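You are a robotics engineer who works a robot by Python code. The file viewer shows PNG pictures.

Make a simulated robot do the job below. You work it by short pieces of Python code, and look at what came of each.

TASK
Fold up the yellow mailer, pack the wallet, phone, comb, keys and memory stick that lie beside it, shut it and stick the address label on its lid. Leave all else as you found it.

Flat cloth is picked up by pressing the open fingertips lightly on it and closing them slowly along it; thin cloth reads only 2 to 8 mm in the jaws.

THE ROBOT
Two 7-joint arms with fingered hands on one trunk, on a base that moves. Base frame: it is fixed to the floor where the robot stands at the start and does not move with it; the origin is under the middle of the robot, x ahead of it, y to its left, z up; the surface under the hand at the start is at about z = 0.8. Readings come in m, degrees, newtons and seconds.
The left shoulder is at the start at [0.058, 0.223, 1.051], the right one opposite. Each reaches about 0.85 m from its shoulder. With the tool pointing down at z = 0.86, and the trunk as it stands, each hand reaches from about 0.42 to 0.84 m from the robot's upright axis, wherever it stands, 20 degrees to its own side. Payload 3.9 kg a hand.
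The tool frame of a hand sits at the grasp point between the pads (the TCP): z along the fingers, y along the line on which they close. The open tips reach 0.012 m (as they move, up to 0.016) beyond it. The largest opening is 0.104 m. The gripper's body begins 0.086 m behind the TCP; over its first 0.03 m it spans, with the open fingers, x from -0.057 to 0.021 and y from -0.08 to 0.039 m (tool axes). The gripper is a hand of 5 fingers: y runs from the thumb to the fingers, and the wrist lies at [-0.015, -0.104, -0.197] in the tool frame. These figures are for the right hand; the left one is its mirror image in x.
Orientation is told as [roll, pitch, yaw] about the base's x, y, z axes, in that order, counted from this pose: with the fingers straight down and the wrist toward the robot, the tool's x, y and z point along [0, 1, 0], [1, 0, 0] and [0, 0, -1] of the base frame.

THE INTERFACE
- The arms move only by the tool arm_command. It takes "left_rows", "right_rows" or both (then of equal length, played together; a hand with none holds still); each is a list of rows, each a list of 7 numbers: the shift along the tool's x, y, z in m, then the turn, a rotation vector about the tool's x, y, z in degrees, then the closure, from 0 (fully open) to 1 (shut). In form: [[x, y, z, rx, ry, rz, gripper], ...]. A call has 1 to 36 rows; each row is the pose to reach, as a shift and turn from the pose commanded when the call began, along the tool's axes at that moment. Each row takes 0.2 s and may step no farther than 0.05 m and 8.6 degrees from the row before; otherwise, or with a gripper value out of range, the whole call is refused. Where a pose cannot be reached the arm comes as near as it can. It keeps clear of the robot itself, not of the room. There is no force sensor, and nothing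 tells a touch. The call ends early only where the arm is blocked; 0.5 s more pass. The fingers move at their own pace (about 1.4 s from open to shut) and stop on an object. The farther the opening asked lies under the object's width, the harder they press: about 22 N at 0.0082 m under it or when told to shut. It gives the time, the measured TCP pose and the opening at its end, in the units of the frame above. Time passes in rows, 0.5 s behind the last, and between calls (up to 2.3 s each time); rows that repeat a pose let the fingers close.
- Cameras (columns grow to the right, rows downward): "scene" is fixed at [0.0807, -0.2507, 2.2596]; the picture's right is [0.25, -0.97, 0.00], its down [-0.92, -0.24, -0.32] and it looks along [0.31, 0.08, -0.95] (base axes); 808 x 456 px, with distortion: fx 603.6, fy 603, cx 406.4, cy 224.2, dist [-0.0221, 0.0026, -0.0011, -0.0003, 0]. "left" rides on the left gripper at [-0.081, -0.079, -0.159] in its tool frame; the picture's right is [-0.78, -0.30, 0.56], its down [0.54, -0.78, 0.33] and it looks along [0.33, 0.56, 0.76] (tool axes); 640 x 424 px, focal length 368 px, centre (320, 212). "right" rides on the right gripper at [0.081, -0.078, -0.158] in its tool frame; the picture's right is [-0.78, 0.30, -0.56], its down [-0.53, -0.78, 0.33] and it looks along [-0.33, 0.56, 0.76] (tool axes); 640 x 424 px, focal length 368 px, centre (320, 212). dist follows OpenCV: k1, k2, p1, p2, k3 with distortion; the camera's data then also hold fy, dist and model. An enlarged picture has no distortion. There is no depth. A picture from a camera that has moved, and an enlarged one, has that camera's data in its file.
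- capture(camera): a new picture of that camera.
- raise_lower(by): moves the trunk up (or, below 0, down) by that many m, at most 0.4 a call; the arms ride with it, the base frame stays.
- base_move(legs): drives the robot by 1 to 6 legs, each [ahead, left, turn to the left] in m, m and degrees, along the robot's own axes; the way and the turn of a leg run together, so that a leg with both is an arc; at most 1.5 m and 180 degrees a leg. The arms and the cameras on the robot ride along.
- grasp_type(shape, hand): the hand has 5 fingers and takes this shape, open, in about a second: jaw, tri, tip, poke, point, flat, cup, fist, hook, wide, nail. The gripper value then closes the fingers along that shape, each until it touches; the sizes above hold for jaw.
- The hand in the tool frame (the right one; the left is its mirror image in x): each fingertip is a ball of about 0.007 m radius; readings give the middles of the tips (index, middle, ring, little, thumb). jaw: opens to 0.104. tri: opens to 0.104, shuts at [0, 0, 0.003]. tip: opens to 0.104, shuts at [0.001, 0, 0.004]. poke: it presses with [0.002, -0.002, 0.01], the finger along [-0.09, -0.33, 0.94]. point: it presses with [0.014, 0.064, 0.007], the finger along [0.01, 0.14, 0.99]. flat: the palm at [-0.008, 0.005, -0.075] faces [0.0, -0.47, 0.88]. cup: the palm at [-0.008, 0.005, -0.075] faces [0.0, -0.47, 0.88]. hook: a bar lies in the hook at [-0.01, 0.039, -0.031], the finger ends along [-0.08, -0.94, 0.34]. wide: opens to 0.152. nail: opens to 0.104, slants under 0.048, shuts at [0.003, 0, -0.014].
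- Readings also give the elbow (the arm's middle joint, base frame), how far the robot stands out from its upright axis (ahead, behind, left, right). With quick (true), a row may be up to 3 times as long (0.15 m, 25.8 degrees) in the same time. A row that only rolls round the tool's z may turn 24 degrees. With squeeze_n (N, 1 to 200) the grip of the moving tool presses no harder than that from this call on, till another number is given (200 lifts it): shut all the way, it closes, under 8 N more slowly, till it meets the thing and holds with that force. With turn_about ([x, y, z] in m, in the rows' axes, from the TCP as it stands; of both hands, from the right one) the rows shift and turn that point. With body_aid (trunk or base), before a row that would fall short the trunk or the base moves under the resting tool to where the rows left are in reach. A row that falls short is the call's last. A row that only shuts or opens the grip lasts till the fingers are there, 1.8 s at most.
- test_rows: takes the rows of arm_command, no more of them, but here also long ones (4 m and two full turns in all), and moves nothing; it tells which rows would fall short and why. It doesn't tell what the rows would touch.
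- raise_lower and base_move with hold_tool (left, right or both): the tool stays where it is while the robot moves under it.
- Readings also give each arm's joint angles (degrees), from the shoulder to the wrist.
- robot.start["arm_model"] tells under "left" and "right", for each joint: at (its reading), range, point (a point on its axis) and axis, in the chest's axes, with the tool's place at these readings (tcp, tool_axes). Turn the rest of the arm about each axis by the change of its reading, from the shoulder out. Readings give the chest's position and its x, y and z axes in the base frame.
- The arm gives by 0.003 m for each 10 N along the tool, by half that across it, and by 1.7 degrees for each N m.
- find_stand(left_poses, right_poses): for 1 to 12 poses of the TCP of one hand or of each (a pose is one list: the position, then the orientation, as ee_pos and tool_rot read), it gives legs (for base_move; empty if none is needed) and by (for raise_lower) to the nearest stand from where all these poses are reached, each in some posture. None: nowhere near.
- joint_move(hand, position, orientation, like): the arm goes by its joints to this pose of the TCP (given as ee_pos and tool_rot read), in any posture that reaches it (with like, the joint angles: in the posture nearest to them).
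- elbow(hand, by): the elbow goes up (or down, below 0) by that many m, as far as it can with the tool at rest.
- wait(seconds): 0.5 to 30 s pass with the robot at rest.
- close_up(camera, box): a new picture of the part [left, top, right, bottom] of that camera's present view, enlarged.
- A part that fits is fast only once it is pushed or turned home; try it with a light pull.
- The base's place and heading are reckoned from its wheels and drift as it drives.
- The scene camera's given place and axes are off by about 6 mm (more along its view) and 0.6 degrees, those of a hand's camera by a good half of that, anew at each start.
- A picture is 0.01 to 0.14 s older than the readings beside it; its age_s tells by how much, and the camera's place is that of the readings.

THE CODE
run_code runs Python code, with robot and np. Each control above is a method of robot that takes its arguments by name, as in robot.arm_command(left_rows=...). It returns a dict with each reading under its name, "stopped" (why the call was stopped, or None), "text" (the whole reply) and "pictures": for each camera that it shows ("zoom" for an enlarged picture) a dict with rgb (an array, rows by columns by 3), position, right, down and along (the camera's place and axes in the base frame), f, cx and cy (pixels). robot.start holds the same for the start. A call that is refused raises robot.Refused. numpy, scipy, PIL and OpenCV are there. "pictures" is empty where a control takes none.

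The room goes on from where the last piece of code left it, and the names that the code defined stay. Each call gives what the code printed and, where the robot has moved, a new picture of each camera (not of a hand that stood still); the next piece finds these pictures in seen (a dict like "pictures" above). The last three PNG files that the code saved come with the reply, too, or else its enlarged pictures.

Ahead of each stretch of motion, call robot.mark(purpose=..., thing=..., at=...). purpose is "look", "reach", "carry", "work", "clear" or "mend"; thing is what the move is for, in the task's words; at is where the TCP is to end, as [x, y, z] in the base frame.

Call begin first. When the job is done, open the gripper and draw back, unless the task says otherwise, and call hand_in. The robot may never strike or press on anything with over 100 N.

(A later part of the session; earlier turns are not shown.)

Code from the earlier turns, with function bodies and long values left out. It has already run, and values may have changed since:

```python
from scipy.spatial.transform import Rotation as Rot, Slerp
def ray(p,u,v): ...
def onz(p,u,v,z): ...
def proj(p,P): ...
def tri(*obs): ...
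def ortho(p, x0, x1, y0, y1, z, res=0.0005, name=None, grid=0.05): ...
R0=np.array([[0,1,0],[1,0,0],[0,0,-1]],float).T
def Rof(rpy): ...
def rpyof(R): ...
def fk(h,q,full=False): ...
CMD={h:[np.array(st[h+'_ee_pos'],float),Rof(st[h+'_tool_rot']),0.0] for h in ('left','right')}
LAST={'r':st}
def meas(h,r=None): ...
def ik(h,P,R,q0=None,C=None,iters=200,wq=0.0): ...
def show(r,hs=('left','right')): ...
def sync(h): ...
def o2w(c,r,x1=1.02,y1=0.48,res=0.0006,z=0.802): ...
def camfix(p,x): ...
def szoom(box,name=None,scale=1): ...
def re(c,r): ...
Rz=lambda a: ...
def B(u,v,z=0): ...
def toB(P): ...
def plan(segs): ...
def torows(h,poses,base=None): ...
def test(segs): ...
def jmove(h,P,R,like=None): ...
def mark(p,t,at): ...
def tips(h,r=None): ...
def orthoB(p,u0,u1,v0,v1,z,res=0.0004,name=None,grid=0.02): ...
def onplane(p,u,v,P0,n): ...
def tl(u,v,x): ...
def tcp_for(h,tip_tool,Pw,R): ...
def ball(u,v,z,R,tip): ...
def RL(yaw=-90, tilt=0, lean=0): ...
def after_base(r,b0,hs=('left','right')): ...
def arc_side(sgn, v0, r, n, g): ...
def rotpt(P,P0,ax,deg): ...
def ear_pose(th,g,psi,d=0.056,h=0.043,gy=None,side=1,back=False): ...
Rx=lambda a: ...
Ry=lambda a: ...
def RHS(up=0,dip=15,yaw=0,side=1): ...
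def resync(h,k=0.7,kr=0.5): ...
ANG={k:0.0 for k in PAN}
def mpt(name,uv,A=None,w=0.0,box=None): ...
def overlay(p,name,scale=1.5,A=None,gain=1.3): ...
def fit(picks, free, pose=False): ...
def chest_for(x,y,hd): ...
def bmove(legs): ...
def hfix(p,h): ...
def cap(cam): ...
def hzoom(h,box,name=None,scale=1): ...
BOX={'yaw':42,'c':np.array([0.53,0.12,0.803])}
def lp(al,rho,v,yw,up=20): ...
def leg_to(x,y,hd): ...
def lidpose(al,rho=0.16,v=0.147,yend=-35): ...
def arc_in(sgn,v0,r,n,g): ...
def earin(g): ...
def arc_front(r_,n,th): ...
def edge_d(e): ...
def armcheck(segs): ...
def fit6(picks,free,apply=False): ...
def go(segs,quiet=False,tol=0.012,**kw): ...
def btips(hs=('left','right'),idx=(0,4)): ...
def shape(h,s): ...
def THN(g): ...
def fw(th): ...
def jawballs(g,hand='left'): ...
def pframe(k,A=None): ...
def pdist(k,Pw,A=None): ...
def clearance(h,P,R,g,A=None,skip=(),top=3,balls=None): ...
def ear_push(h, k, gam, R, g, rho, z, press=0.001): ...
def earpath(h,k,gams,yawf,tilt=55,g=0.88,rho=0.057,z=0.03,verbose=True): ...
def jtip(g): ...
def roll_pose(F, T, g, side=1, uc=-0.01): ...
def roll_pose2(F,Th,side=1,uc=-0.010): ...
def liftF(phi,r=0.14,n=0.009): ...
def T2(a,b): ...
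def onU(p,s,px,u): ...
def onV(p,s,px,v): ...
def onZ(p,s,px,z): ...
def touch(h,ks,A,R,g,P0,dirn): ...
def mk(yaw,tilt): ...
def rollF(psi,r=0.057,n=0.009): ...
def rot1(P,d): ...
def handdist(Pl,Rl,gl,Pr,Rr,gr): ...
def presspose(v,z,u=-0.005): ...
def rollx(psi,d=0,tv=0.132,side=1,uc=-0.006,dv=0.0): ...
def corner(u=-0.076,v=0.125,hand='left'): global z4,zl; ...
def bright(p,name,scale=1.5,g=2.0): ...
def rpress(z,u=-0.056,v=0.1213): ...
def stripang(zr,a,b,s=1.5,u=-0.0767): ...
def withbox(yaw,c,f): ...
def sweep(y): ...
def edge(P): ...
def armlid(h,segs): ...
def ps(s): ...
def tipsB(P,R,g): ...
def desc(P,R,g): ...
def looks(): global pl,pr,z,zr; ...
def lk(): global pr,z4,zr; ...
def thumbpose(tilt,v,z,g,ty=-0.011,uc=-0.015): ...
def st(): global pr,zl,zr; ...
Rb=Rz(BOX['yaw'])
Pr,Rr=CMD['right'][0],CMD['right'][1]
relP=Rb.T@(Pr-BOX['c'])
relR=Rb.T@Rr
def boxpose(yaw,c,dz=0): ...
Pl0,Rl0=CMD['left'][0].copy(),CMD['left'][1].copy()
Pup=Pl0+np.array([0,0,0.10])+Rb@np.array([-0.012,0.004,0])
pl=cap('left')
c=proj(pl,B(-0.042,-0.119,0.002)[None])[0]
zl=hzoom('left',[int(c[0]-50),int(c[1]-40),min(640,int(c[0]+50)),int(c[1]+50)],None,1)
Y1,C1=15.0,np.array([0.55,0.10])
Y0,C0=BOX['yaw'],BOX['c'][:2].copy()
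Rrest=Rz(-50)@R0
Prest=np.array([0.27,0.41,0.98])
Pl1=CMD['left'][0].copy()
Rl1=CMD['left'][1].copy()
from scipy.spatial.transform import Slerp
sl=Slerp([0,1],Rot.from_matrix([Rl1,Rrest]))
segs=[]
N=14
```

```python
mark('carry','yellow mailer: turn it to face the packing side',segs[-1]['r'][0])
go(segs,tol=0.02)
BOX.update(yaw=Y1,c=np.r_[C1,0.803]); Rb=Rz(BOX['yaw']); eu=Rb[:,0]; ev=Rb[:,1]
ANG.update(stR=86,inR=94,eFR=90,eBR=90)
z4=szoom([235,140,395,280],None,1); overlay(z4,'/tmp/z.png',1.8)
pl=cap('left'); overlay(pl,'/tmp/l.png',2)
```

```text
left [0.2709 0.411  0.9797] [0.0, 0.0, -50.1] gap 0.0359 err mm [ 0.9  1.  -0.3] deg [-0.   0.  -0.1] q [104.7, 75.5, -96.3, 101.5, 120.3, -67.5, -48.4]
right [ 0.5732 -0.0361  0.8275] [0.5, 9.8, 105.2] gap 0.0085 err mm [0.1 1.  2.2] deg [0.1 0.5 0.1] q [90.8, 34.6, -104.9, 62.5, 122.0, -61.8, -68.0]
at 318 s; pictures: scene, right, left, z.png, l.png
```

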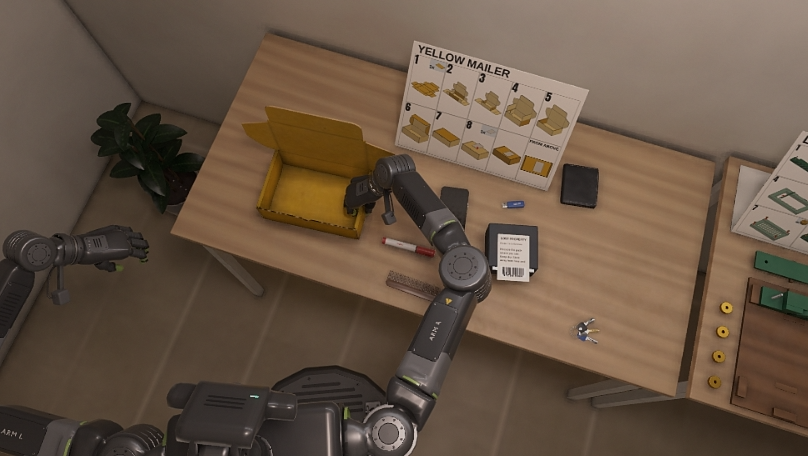

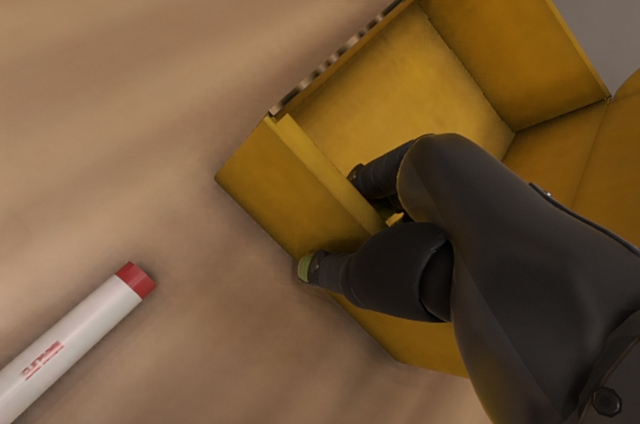

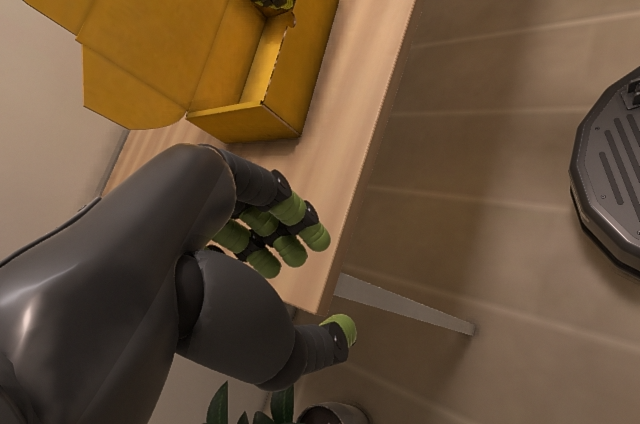

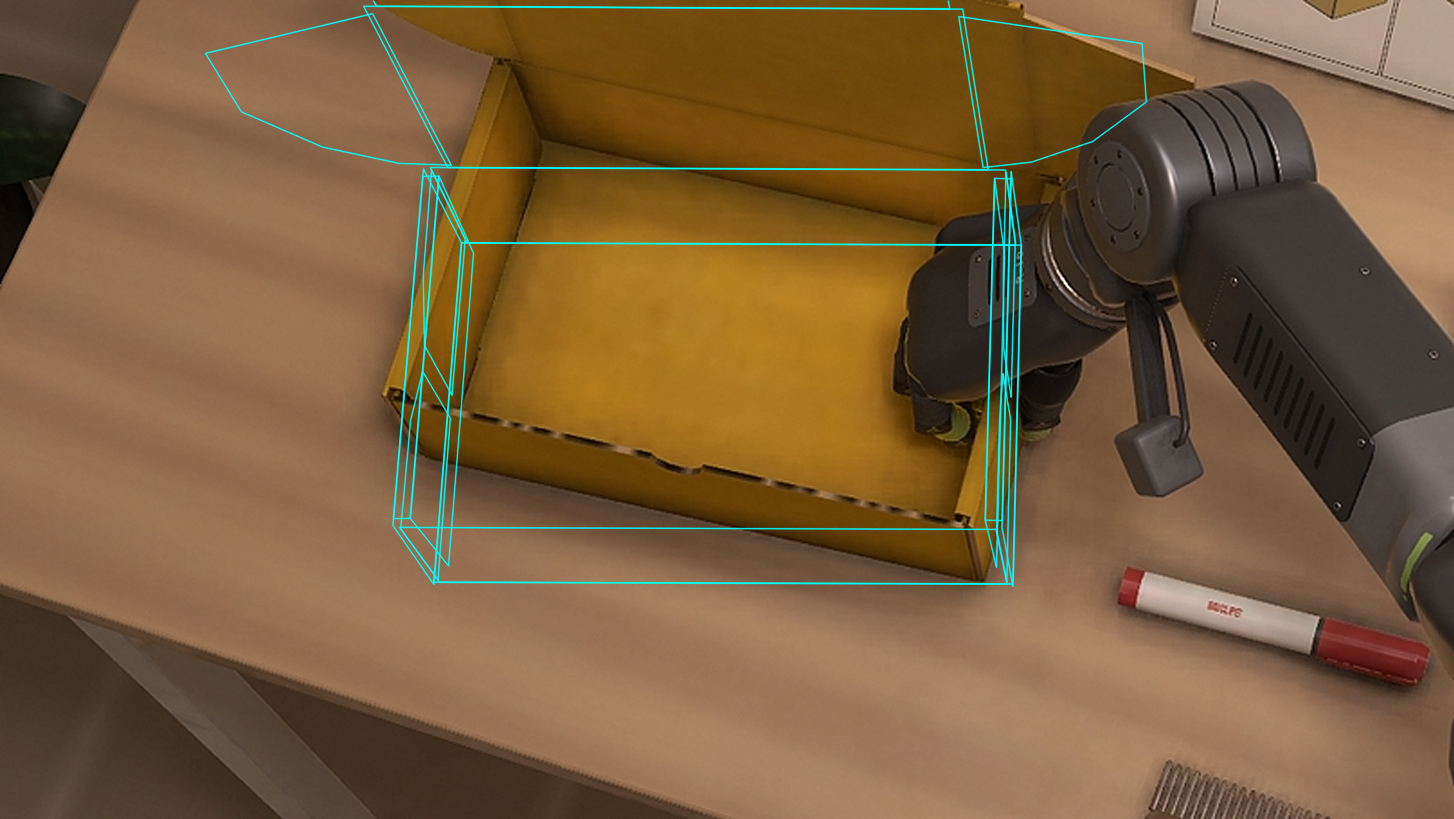

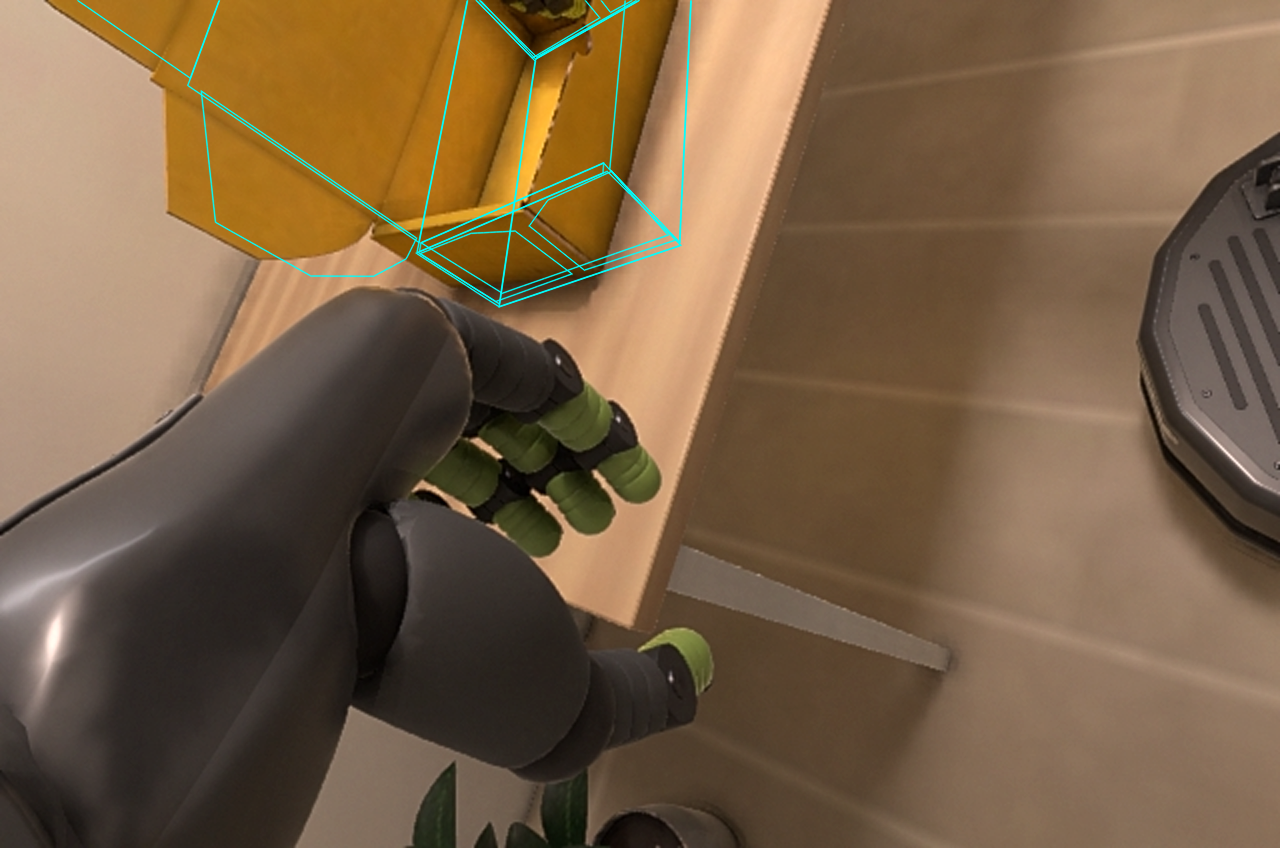

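```python
BOX.update(yaw=2.5,c=np.array([0.585,0.095,0.803]))
picks=[(z4,1.8,'front',(-0.158,0.1235),(403,399)),(z4,1.8,'front',(-0.158,-0.1235),(960,519)),(z4,1.8,'back',(0.1595,0.1235),(503,61)),(z4,1.8,'back',(0.1595,-0.1235),(1058,180)),(z4,1.8,'base',(0.0797,0.1195),(543,141)),(z4,1.8,'base',(-0.081,-0.127),(984,580))]
fit(picks,[],pose=True); Rb=Rz(BOX['yaw']); eu=Rb[:,0]; ev=Rb[:,1]
z4=szoom([235,100,395,245],None,1); overlay(z4,'/tmp/z.png',1.8)
btips(['right'],(0,1,2,3,4)); print(LAST['r']['right_fingertips'])
zw=szoom([490,155,610,225],None,1); bright(zw,'/tmp/a.png',1.8,1.6)
zk=szoom([565,312,610,350],None,1); bright(zk,'/tmp/b.png',1.6,1.4)
```

```text
{} {'yaw': np.float64(2.4544843459036656), 'c': array([0.5779, 0.0991, 0.803 ])} res mm [-4.  -0.2  2.6  1.2  0.6 -0.4 -0.3 -2.1  0.7 -0.1  0.5  1.3]
right [array([-0.0215, -0.1127,  0.0159]), array([-0.0046, -0.1138,  0.0191]), array([ 0.0118, -0.112 ,  0.0213]), array([ 0.0254, -0.1043,  0.0319]), array([-0.0134, -0.1321,  0.0221])]
[[0.0058, 0.0251, 0.0044], [-0.0104, 0.0199, 0.002], [-0.0268, 0.0176, 0.0], [-0.0416, 0.0203, -0.0114], [0.0022, 0.0037, 0.0018]]
at 318 s; pictures: z.png, a.png, b.png
```

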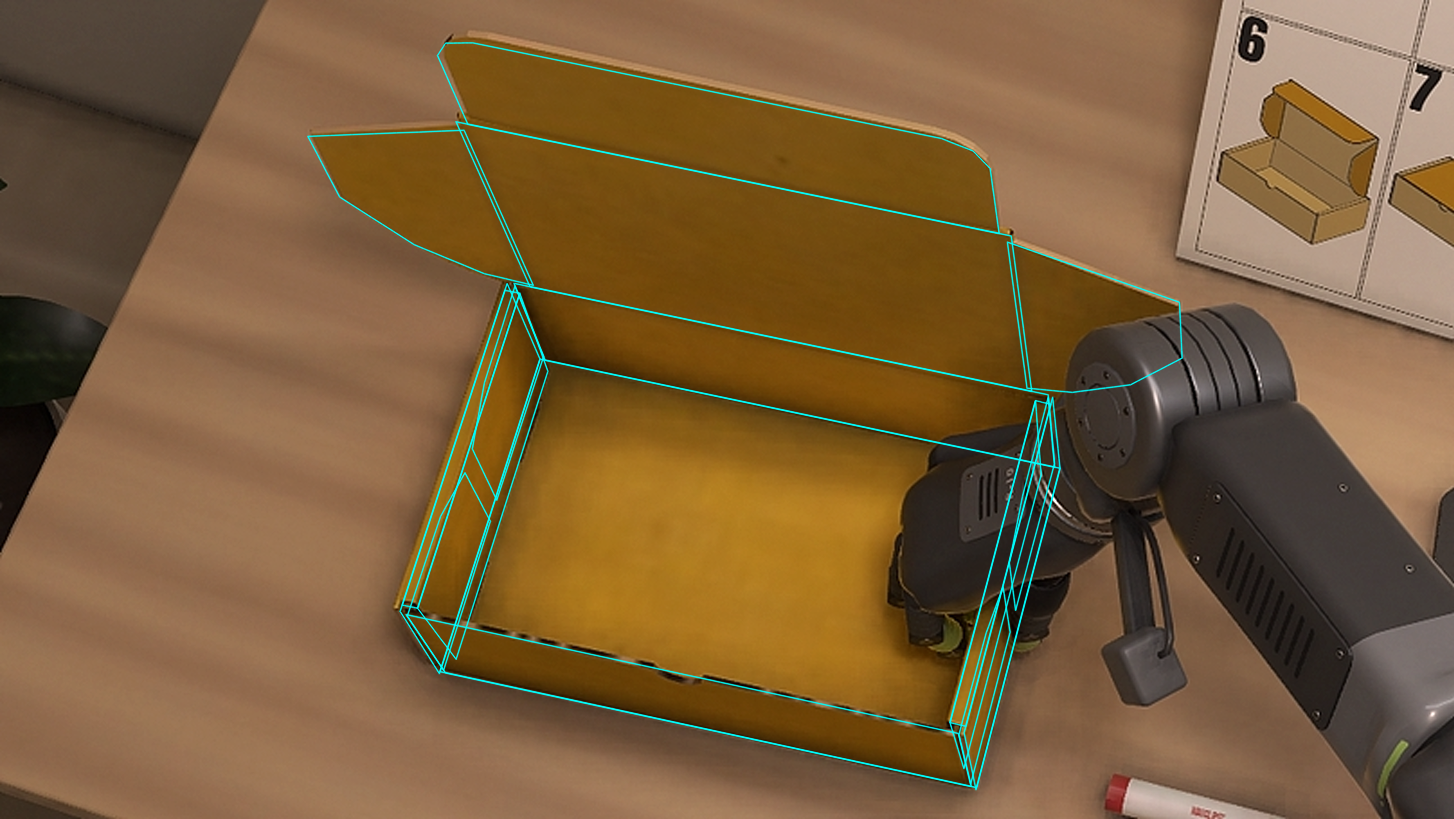

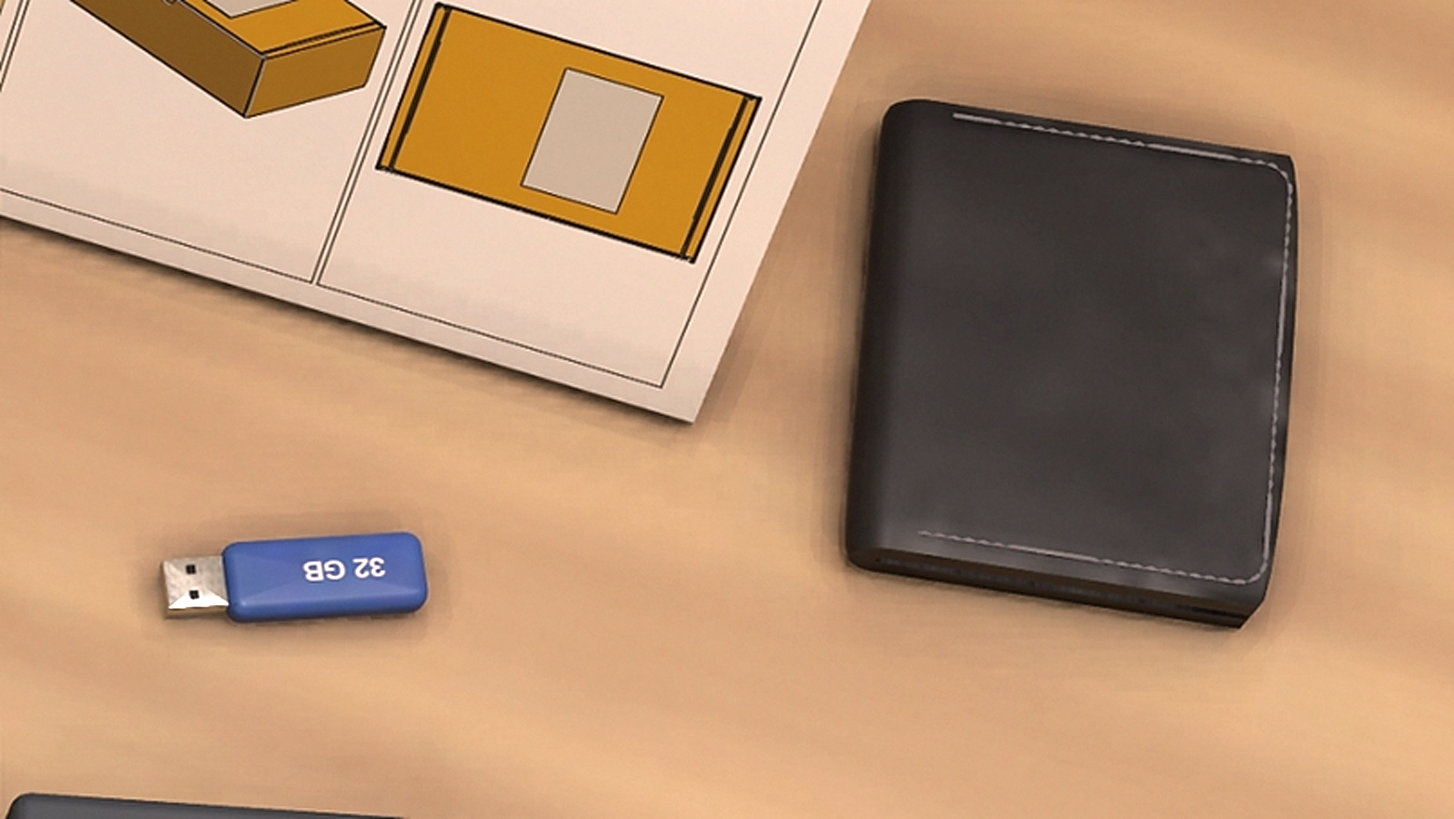

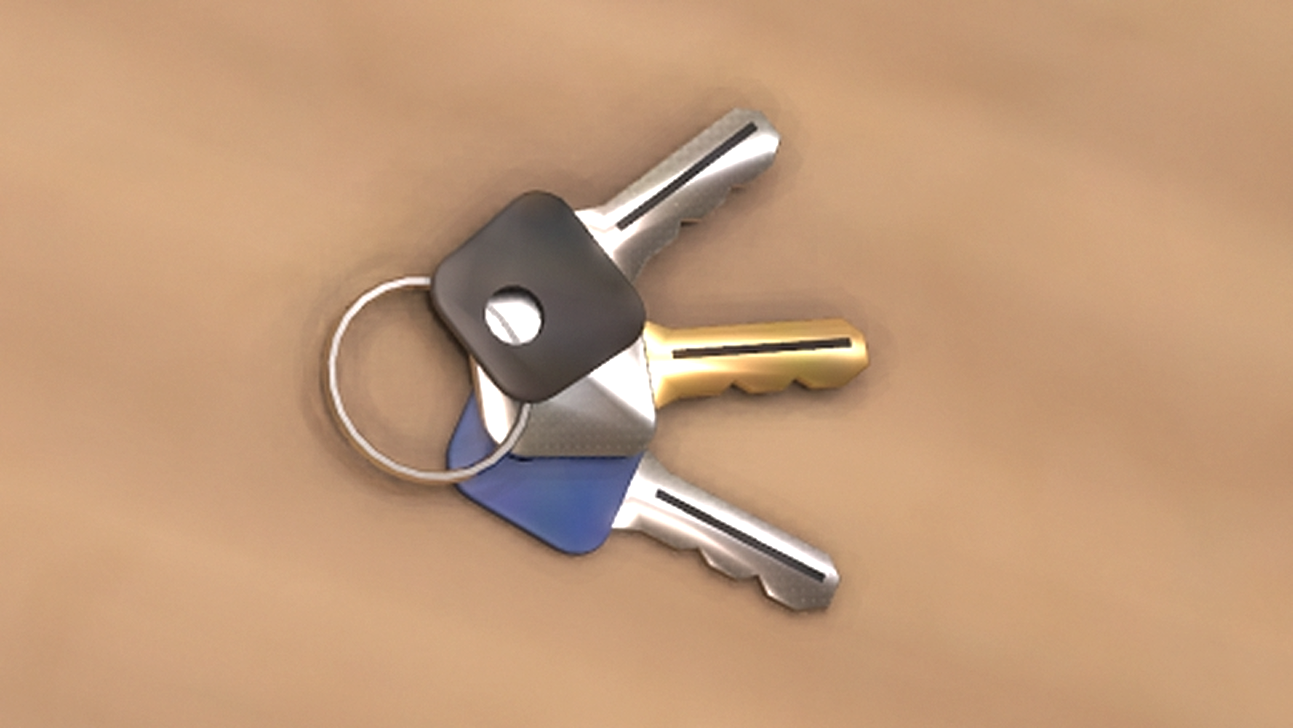

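```python
def W(p,s,px,z): return onz(p,px[0]/s,px[1]/s,z).round(4)
print('wallet bottom FR',W(zw,1.8,(1242,628),0.802),'FL',W(zw,1.8,(858,567),0.802))
for zt in (0.818,0.824,0.83): print(zt,'top FR',W(zw,1.8,(1266,597),zt),'top BR',W(zw,1.8,(1293,157),zt),'top BL',W(zw,1.8,(895,100),zt),'left',W(zw,1.8,(847,545),zt-0.008),W(zw,1.8,(882,115),zt-0.008))
print('card corner',W(zw,1.8,(692,422),0.802))
print('stick',[W(zw,1.8,px,0.808) for px in [(226,543),(420,532),(427,605),(232,618),(163,560),(167,612)]])
print('keys',[W(zk,1.6,px,zz) for px,zz in [((540,190),0.811),((585,553),0.805),((325,380),0.806),((868,352),0.807),((770,120),0.81),((830,595),0.804),((560,370),0.808)]])
zc=szoom([440,25,600,195],None,1); bright(zc,'/tmp/a.png',1.8,1.2)
```

```text
wallet bottom FR [ 0.7448 -0.598   0.802 ] FL [ 0.7367 -0.5124  0.802 ]
0.818 top FR [ 0.7462 -0.5982  0.818 ] top BR [ 0.8536 -0.5872  0.818 ] top BL [ 0.8438 -0.4976  0.818 ] left [ 0.7376 -0.5077  0.81  ] [ 0.8436 -0.4968  0.81  ]
0.824 top FR [ 0.7434 -0.5968  0.824 ] top BR [ 0.8504 -0.5859  0.824 ] top BL [ 0.8407 -0.4966  0.824 ] left [ 0.7349 -0.5067  0.816 ] [ 0.8404 -0.4958  0.816 ]
0.83 top FR [ 0.7407 -0.5953  0.83  ] top BR [ 0.8472 -0.5845  0.83  ] top BL [ 0.8375 -0.4956  0.83  ] left [ 0.7322 -0.5056  0.822 ] [ 0.8373 -0.4948  0.822 ]
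card corner [ 0.7614 -0.47    0.802 ]
stick [array([ 0.7025, -0.374 ,  0.808 ]), array([ 0.7165, -0.4153,  0.808 ]), array([ 0.6998, -0.4202,  0.808 ]), array([ 0.6853, -0.379 ,  0.808 ]), array([ 0.6948, -0.3613,  0.808 ]), array([ 0.6829, -0.3647,  0.808 ])]
keys [array([ 0.4404, -0.6147,  0.811 ]), array([ 0.3976, -0.6294,  0.805 ]), array([ 0.4104, -0.5934,  0.806 ]), array([ 0.4318, -0.6597,  0.807 ]), array([ 0.4573, -0.6421,  0.81  ]), array([ 0.4007, -0.6607,  0.804 ]), array([ 0.419 , -0.6218,  0.808 ])]
at 318 s; pictures: a.png
```

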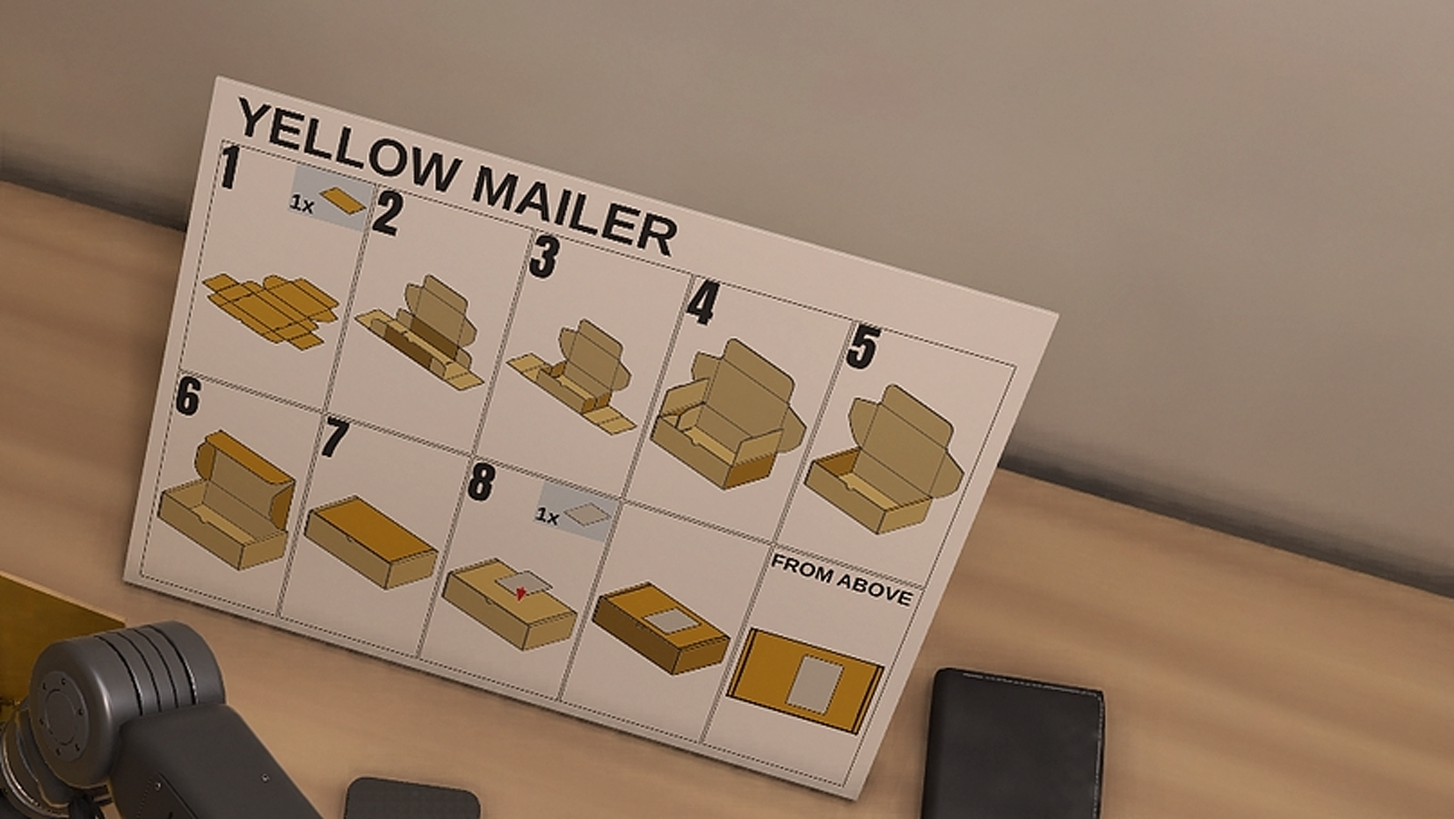

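```python
def smooth(keys,step=0.045,rstep=8.0):
    # keys: list of (P,R,g); returns poses on a smooth curve through them, about one per row
    from scipy.interpolate import PchipInterpolator
    Ps=np.array([k[0] for k in keys]); Rs=Rot.from_matrix([k[1] for k in keys]); gs=np.array([k[2] for k in keys])
    d=[max(np.linalg.norm(Ps[i+1]-Ps[i])/step,(Rs[i+1]*Rs[i].inv()).magnitude()*57.3/rstep,0.3) for i in range(len(keys)-1)]
    t=np.r_[0,np.cumsum(d)]; f=PchipInterpolator(t,Ps); sl=Slerp(t,Rs)
    n=int(np.ceil(t[-1]))
    while True:
        tt=np.linspace(0,t[-1],n+1); P=f(tt); R=sl(np.clip(tt,0,t[-1]))
        if np.linalg.norm(np.diff(P,axis=0),axis=1).max()<=min(0.0495,step*1.1): break
        n+=1
    return [(P[i],R[i].as_matrix(),float(np.interp(tt[i],t,gs))) for i in range(1,n+1)]
def Ry_(yaw,tilt=0): return Rz(yaw)@Rot.from_euler('y',-tilt,degrees=True).as_matrix()@R0
def rs(h,poses): return [{h[0]:p,'n':1} for p in poses]
P0,R0r,_=CMD['right']
k0=(P0.copy(),R0r.copy(),0.72)
k1=(P0+np.array([0,0.004,0.045]),Ry_(104,-6),0.5)
k2=(P0+np.array([-0.005,-0.005,0.105]),Ry_(98,0),0.3)
k3=(np.array([0.52,-0.16,0.985]),Ry_(65,0),0.0)
k4=(np.array([0.53,-0.36,0.99]),Ry_(22,0),0.0)
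REL=smooth([k0,k1,k2,k3,k4])
for p in [k0]+REL: print(p[0].round(3),clearance('right',*p,top=2))
sg=[{'r':k0,'n':1}]+rs('right',REL); test(sg); armcheck(sg)
S=(0.11,-0.09,10); Cs=chest_for(*S)
for nm_,P,R,h in [('wallet',(0.794,-0.542,0.813),Ry_(5.7),'right'),('wallet up',(0.77,-0.54,0.95),Ry_(5.7),'right'),('w place',B(0,0.03,0.013),RL(90),'right'),('phone',(0.632,-0.243,0.813),Ry_(96),'right'),('p place',B(0.005,0.02,0.035),RL(0),'right'),('keys',(0.42,-0.62,0.812),Ry_(19),'right'),('stick',(0.70,-0.397,0.812),Ry_(19),'right'),('comb',(0.42,-0.215,0.812),Ry_(0),'left'),('combR',(0.42,-0.215,0.812),Ry_(0),'right'),('label',(0.48,-0.39,0.885),Ry_(0,70),'right')]:
    q,e,p=ik(h,np.array(P),R,C=Cs); print(nm_,q.round(),round(e,4),p[3].round(2))
```

```text
[ 0.573 -0.037  0.825] [(-6.8, 'inR', 't0'), (-2.3, 'eFR', 't0')]
[ 0.573 -0.033  0.87 ] [(8.8, 'inR', 't0'), (13.3, 'eFR', 't0')]
[ 0.57  -0.038  0.918] [(27.7, 'inR', 't0'), (27.7, 'stR', 't0')]
[ 0.563 -0.051  0.943] [(41.4, 'flR', 'b'), (43.0, 'lid', 'b')]
[ 0.549 -0.075  0.961] [(58.7, 'flR', 'p3'), (60.9, 'lid', 'd3')]
[ 0.533 -0.107  0.975] [(70.1, 'flR', 'd3'), (83.4, 'outR', 't0')]
[ 0.522 -0.141  0.983] [(78.6, 'flR', 't3'), (103.8, 'outR', 't0')]
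[ 0.52  -0.174  0.986] [(93.3, 'flR', 't3'), (126.1, 'outR', 't0')]
[ 0.52  -0.208  0.987] [(119.6, 'flR', 't2'), (154.6, 'outR', 't0')]
[ 0.521 -0.243  0.988] [(148.7, 'flR', 't0'), (188.5, 'outR', 't0')]
[ 0.523 -0.28   0.989] [(177.7, 'flR', 't0'), (226.7, 'outR', 't0')]
[ 0.525 -0.319  0.99 ] [(213.6, 'flR', 't0'), (268.5, 'outR', 't0')]
[ 0.53 -0.36  0.99] [(254.7, 'flR', 't0'), (313.6, 'outR', 't0')]
16 rows: every row is in reach
right fingertips at the last pose, as now bent (base frame): [[0.552, -0.346, 0.988], [0.554, -0.363, 0.99], [0.558, -0.379, 0.992], [0.566, -0.392, 1.004], [0.534, -0.358, 0.99]]
right clearance 0.226 (0, array([ 0.498, -0.199,  1.079])) ik err 0.0001 elbow range 62.0 109.0
wallet [  88.   56. -113.   45.  120.  -33.  -18.] 0.0 [ 0.41 -0.52  1.11]
wallet up [ 110.   66. -116.   62.  103.  -47.   -3.] 0.0001 [ 0.37 -0.56  1.18]
w place [  90.    3. -109.   67.  114.  -37.  -31.] 0.0 [ 0.5  -0.24  1.11]
phone [  86.   53. -102.   81.  126.  -55.  -75.] 0.0 [ 0.42 -0.51  1.11]
p place [  99.   -9. -117.   78.   62.  -70.  107.] 0.0 [ 0.48 -0.17  1.16]
keys [  99.  125. -116.  104.  109.  -39.  -45.] 0.0002 [ 0.05 -0.6   1.12]
stick [ 103.   66. -127.   90.   78.  -26.   24.] 0.0 [ 0.37 -0.56  1.15]
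comb [  73.  -14. -102.  103.   34. -100.  107.] 0.0 [0.4  0.09 1.03]
combR [  75.   49. -111.  142.   23.  -93.  111.] 0.035 [ 0.43 -0.49  1.06]
label [  52.   79. -128.  127.   97.  106.  -47.] 0.0 [ 0.28 -0.61  1.08]
at 318 s; pictures: scene
```

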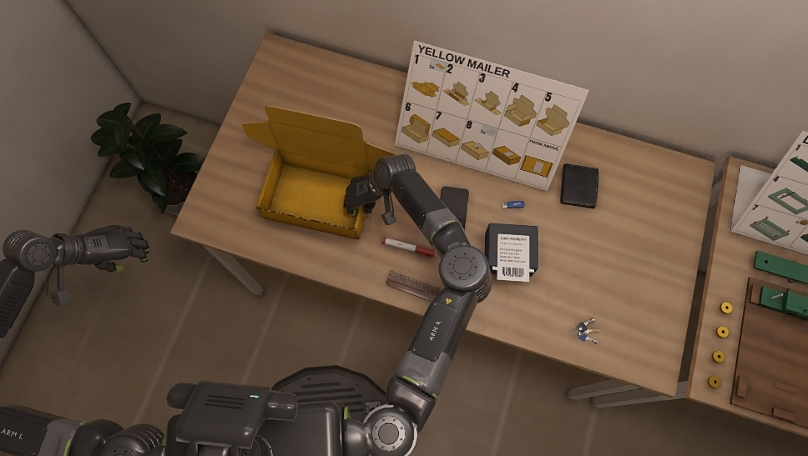

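```python
k0=(P0.copy(),R0r.copy(),0.55); k1=(k1[0],k1[1],0.45)
mark('clear','yellow mailer: let go of right wall',k2[0])
go([{'r':k0,'n':1}]+rs('right',smooth([k0,k1,k2],step=0.04)),tol=0.02)
z4=szoom([245,140,385,245],None,1); overlay(z4,'/tmp/z.png',1.8)
pr=cap('right'); bright(pr,'/tmp/r.png',2,1.4)
c=proj(pr,B(-0.078,-0.125,0.075)[None])[0]
zr=hzoom('right',[int(c[0]-35),int(c[1]-30),int(c[0]+55),int(c[1]+35)],None,1); bright(zr,'/tmp/a.png',1.5,1.5)
```

```text
right [ 0.572  -0.0411  0.9333] [0.0, 0.1, 98.2] gap 0.0711 err mm [3.9 1.  3. ] deg [-0.1 -0.   0.2] q [99.1, 43.8, -100.0, 71.6, 127.2, -63.8, -60.1]
at 321 s; pictures: scene, right, z.png, r.png, a.png
```

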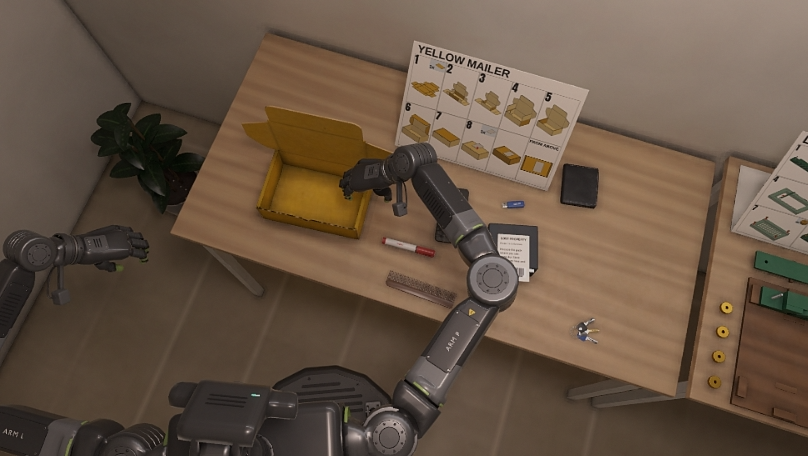

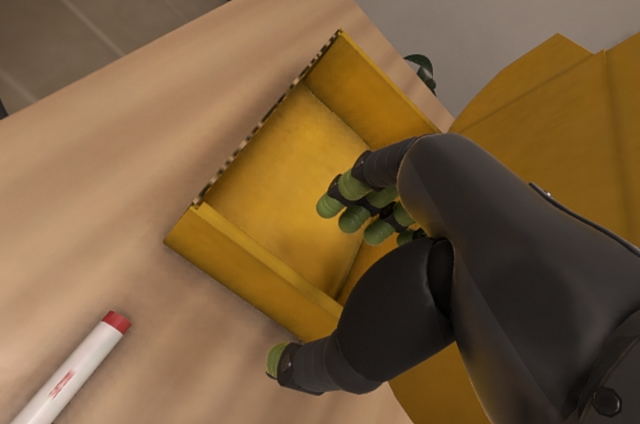

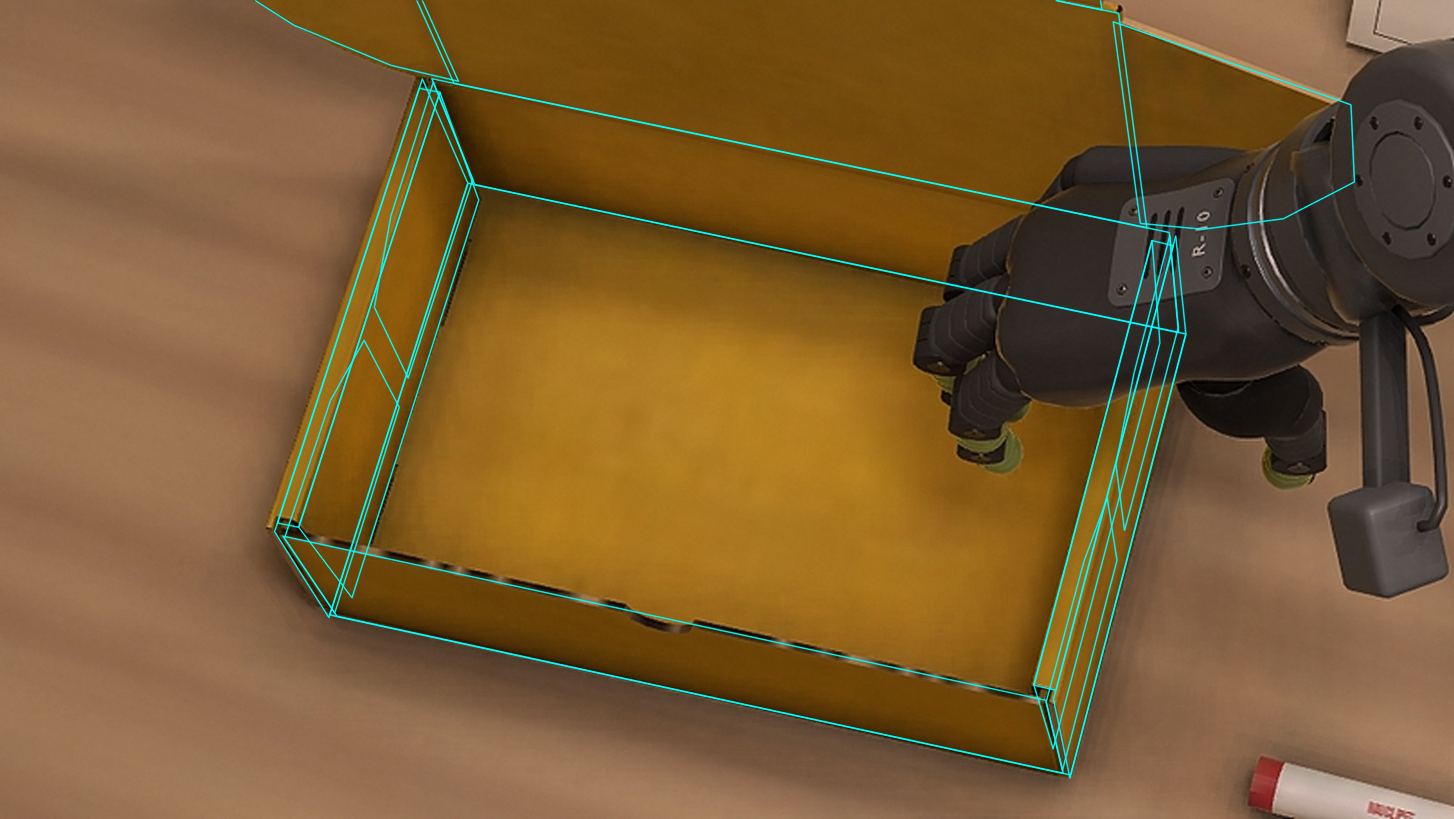

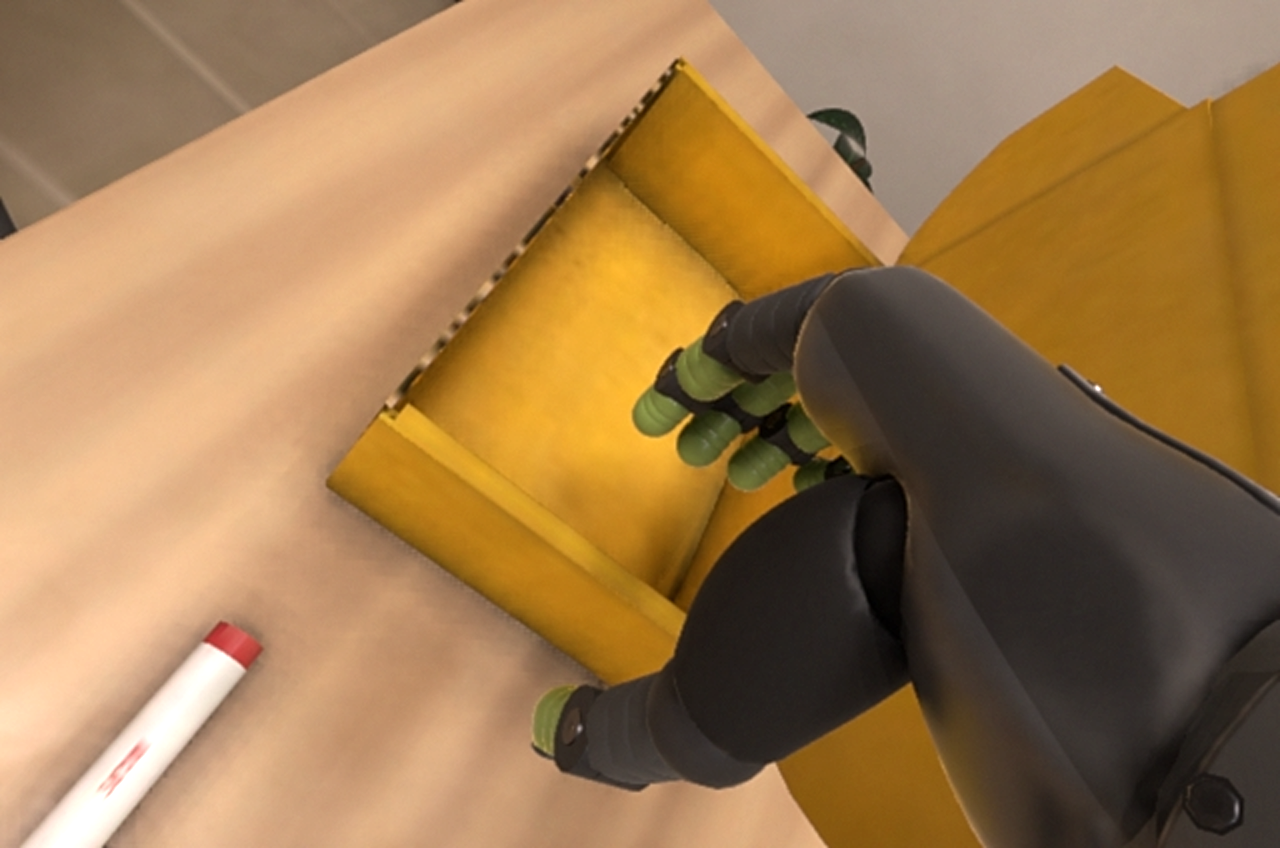

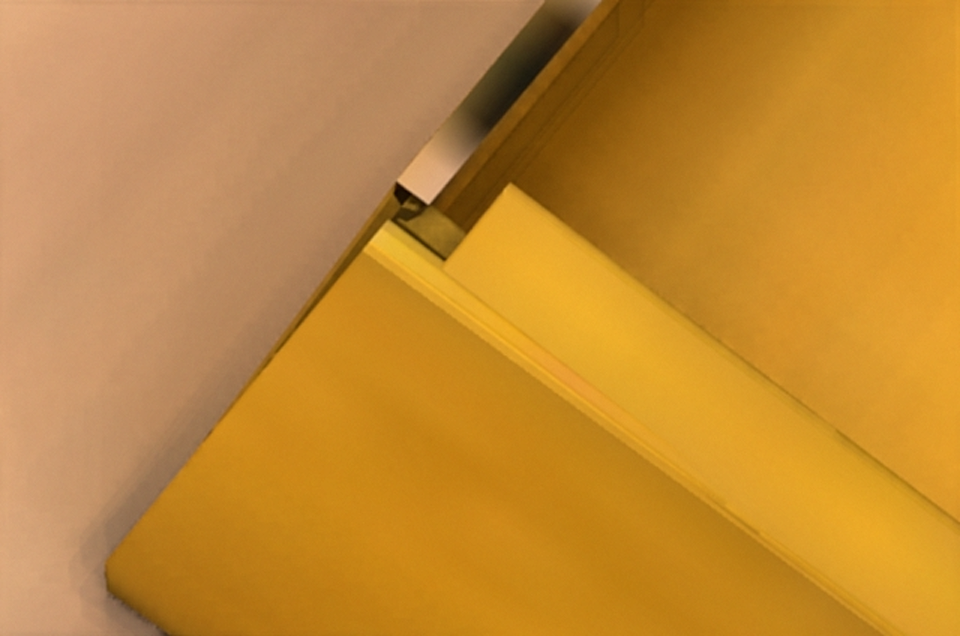

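```python
mark('reach','wallet',(0.794,-0.542,0.813))
go(rs('right',smooth([tuple(CMD['right']),k3,k4])),tol=0.02)
r=bmove([leg_to(*S)])
r=shape('right','wide'); print(r['right_fingertips'],r['right_finger_gap'])
pl=cap('left'); overlay(pl,'/tmp/l.png',2)
pr=cap('right'); bright(pr,'/tmp/r.png',2,1.3)
```

```text
right [ 0.5329 -0.3592  0.9922] [0.0, 0.1, 22.1] gap 0.1039 err mm [2.9 0.8 2.2] deg [-0.   0.1  0.1] q [114.8, 95.3, -99.5, 106.0, 85.6, -64.9, 9.3]
left [0.4772 0.3009 0.9804] [-0.1, 0.2, -59.5] gap 0.0359 err mm [-0.3 -0.5  0.4] deg [ 0.1  0.2 -0.1] q [105.2, 75.4, -95.9, 101.5, 120.3, -68.0, -48.0]
right [ 0.6119 -0.5009  0.9903] [0.3, 0.1, 12.7] gap 0.1039 err mm [ 3.7 -0.2  0.3] deg [0.3 0.2 0.1] q [114.8, 95.2, -99.5, 105.9, 85.7, -64.7, 9.3]
[ 0.109  -0.0912 10.4   ] [0.0995, -0.0914, 1.1401]
[[0.0057, 0.082, -0.0136], [-0.0106, 0.0802, -0.0113], [-0.0265, 0.0804, -0.014], [-0.0448, 0.0744, -0.0326], [-0.0011, -0.0827, -0.0142]] 0.1488
at 327 s; pictures: scene, right, left, l.png, r.png
```

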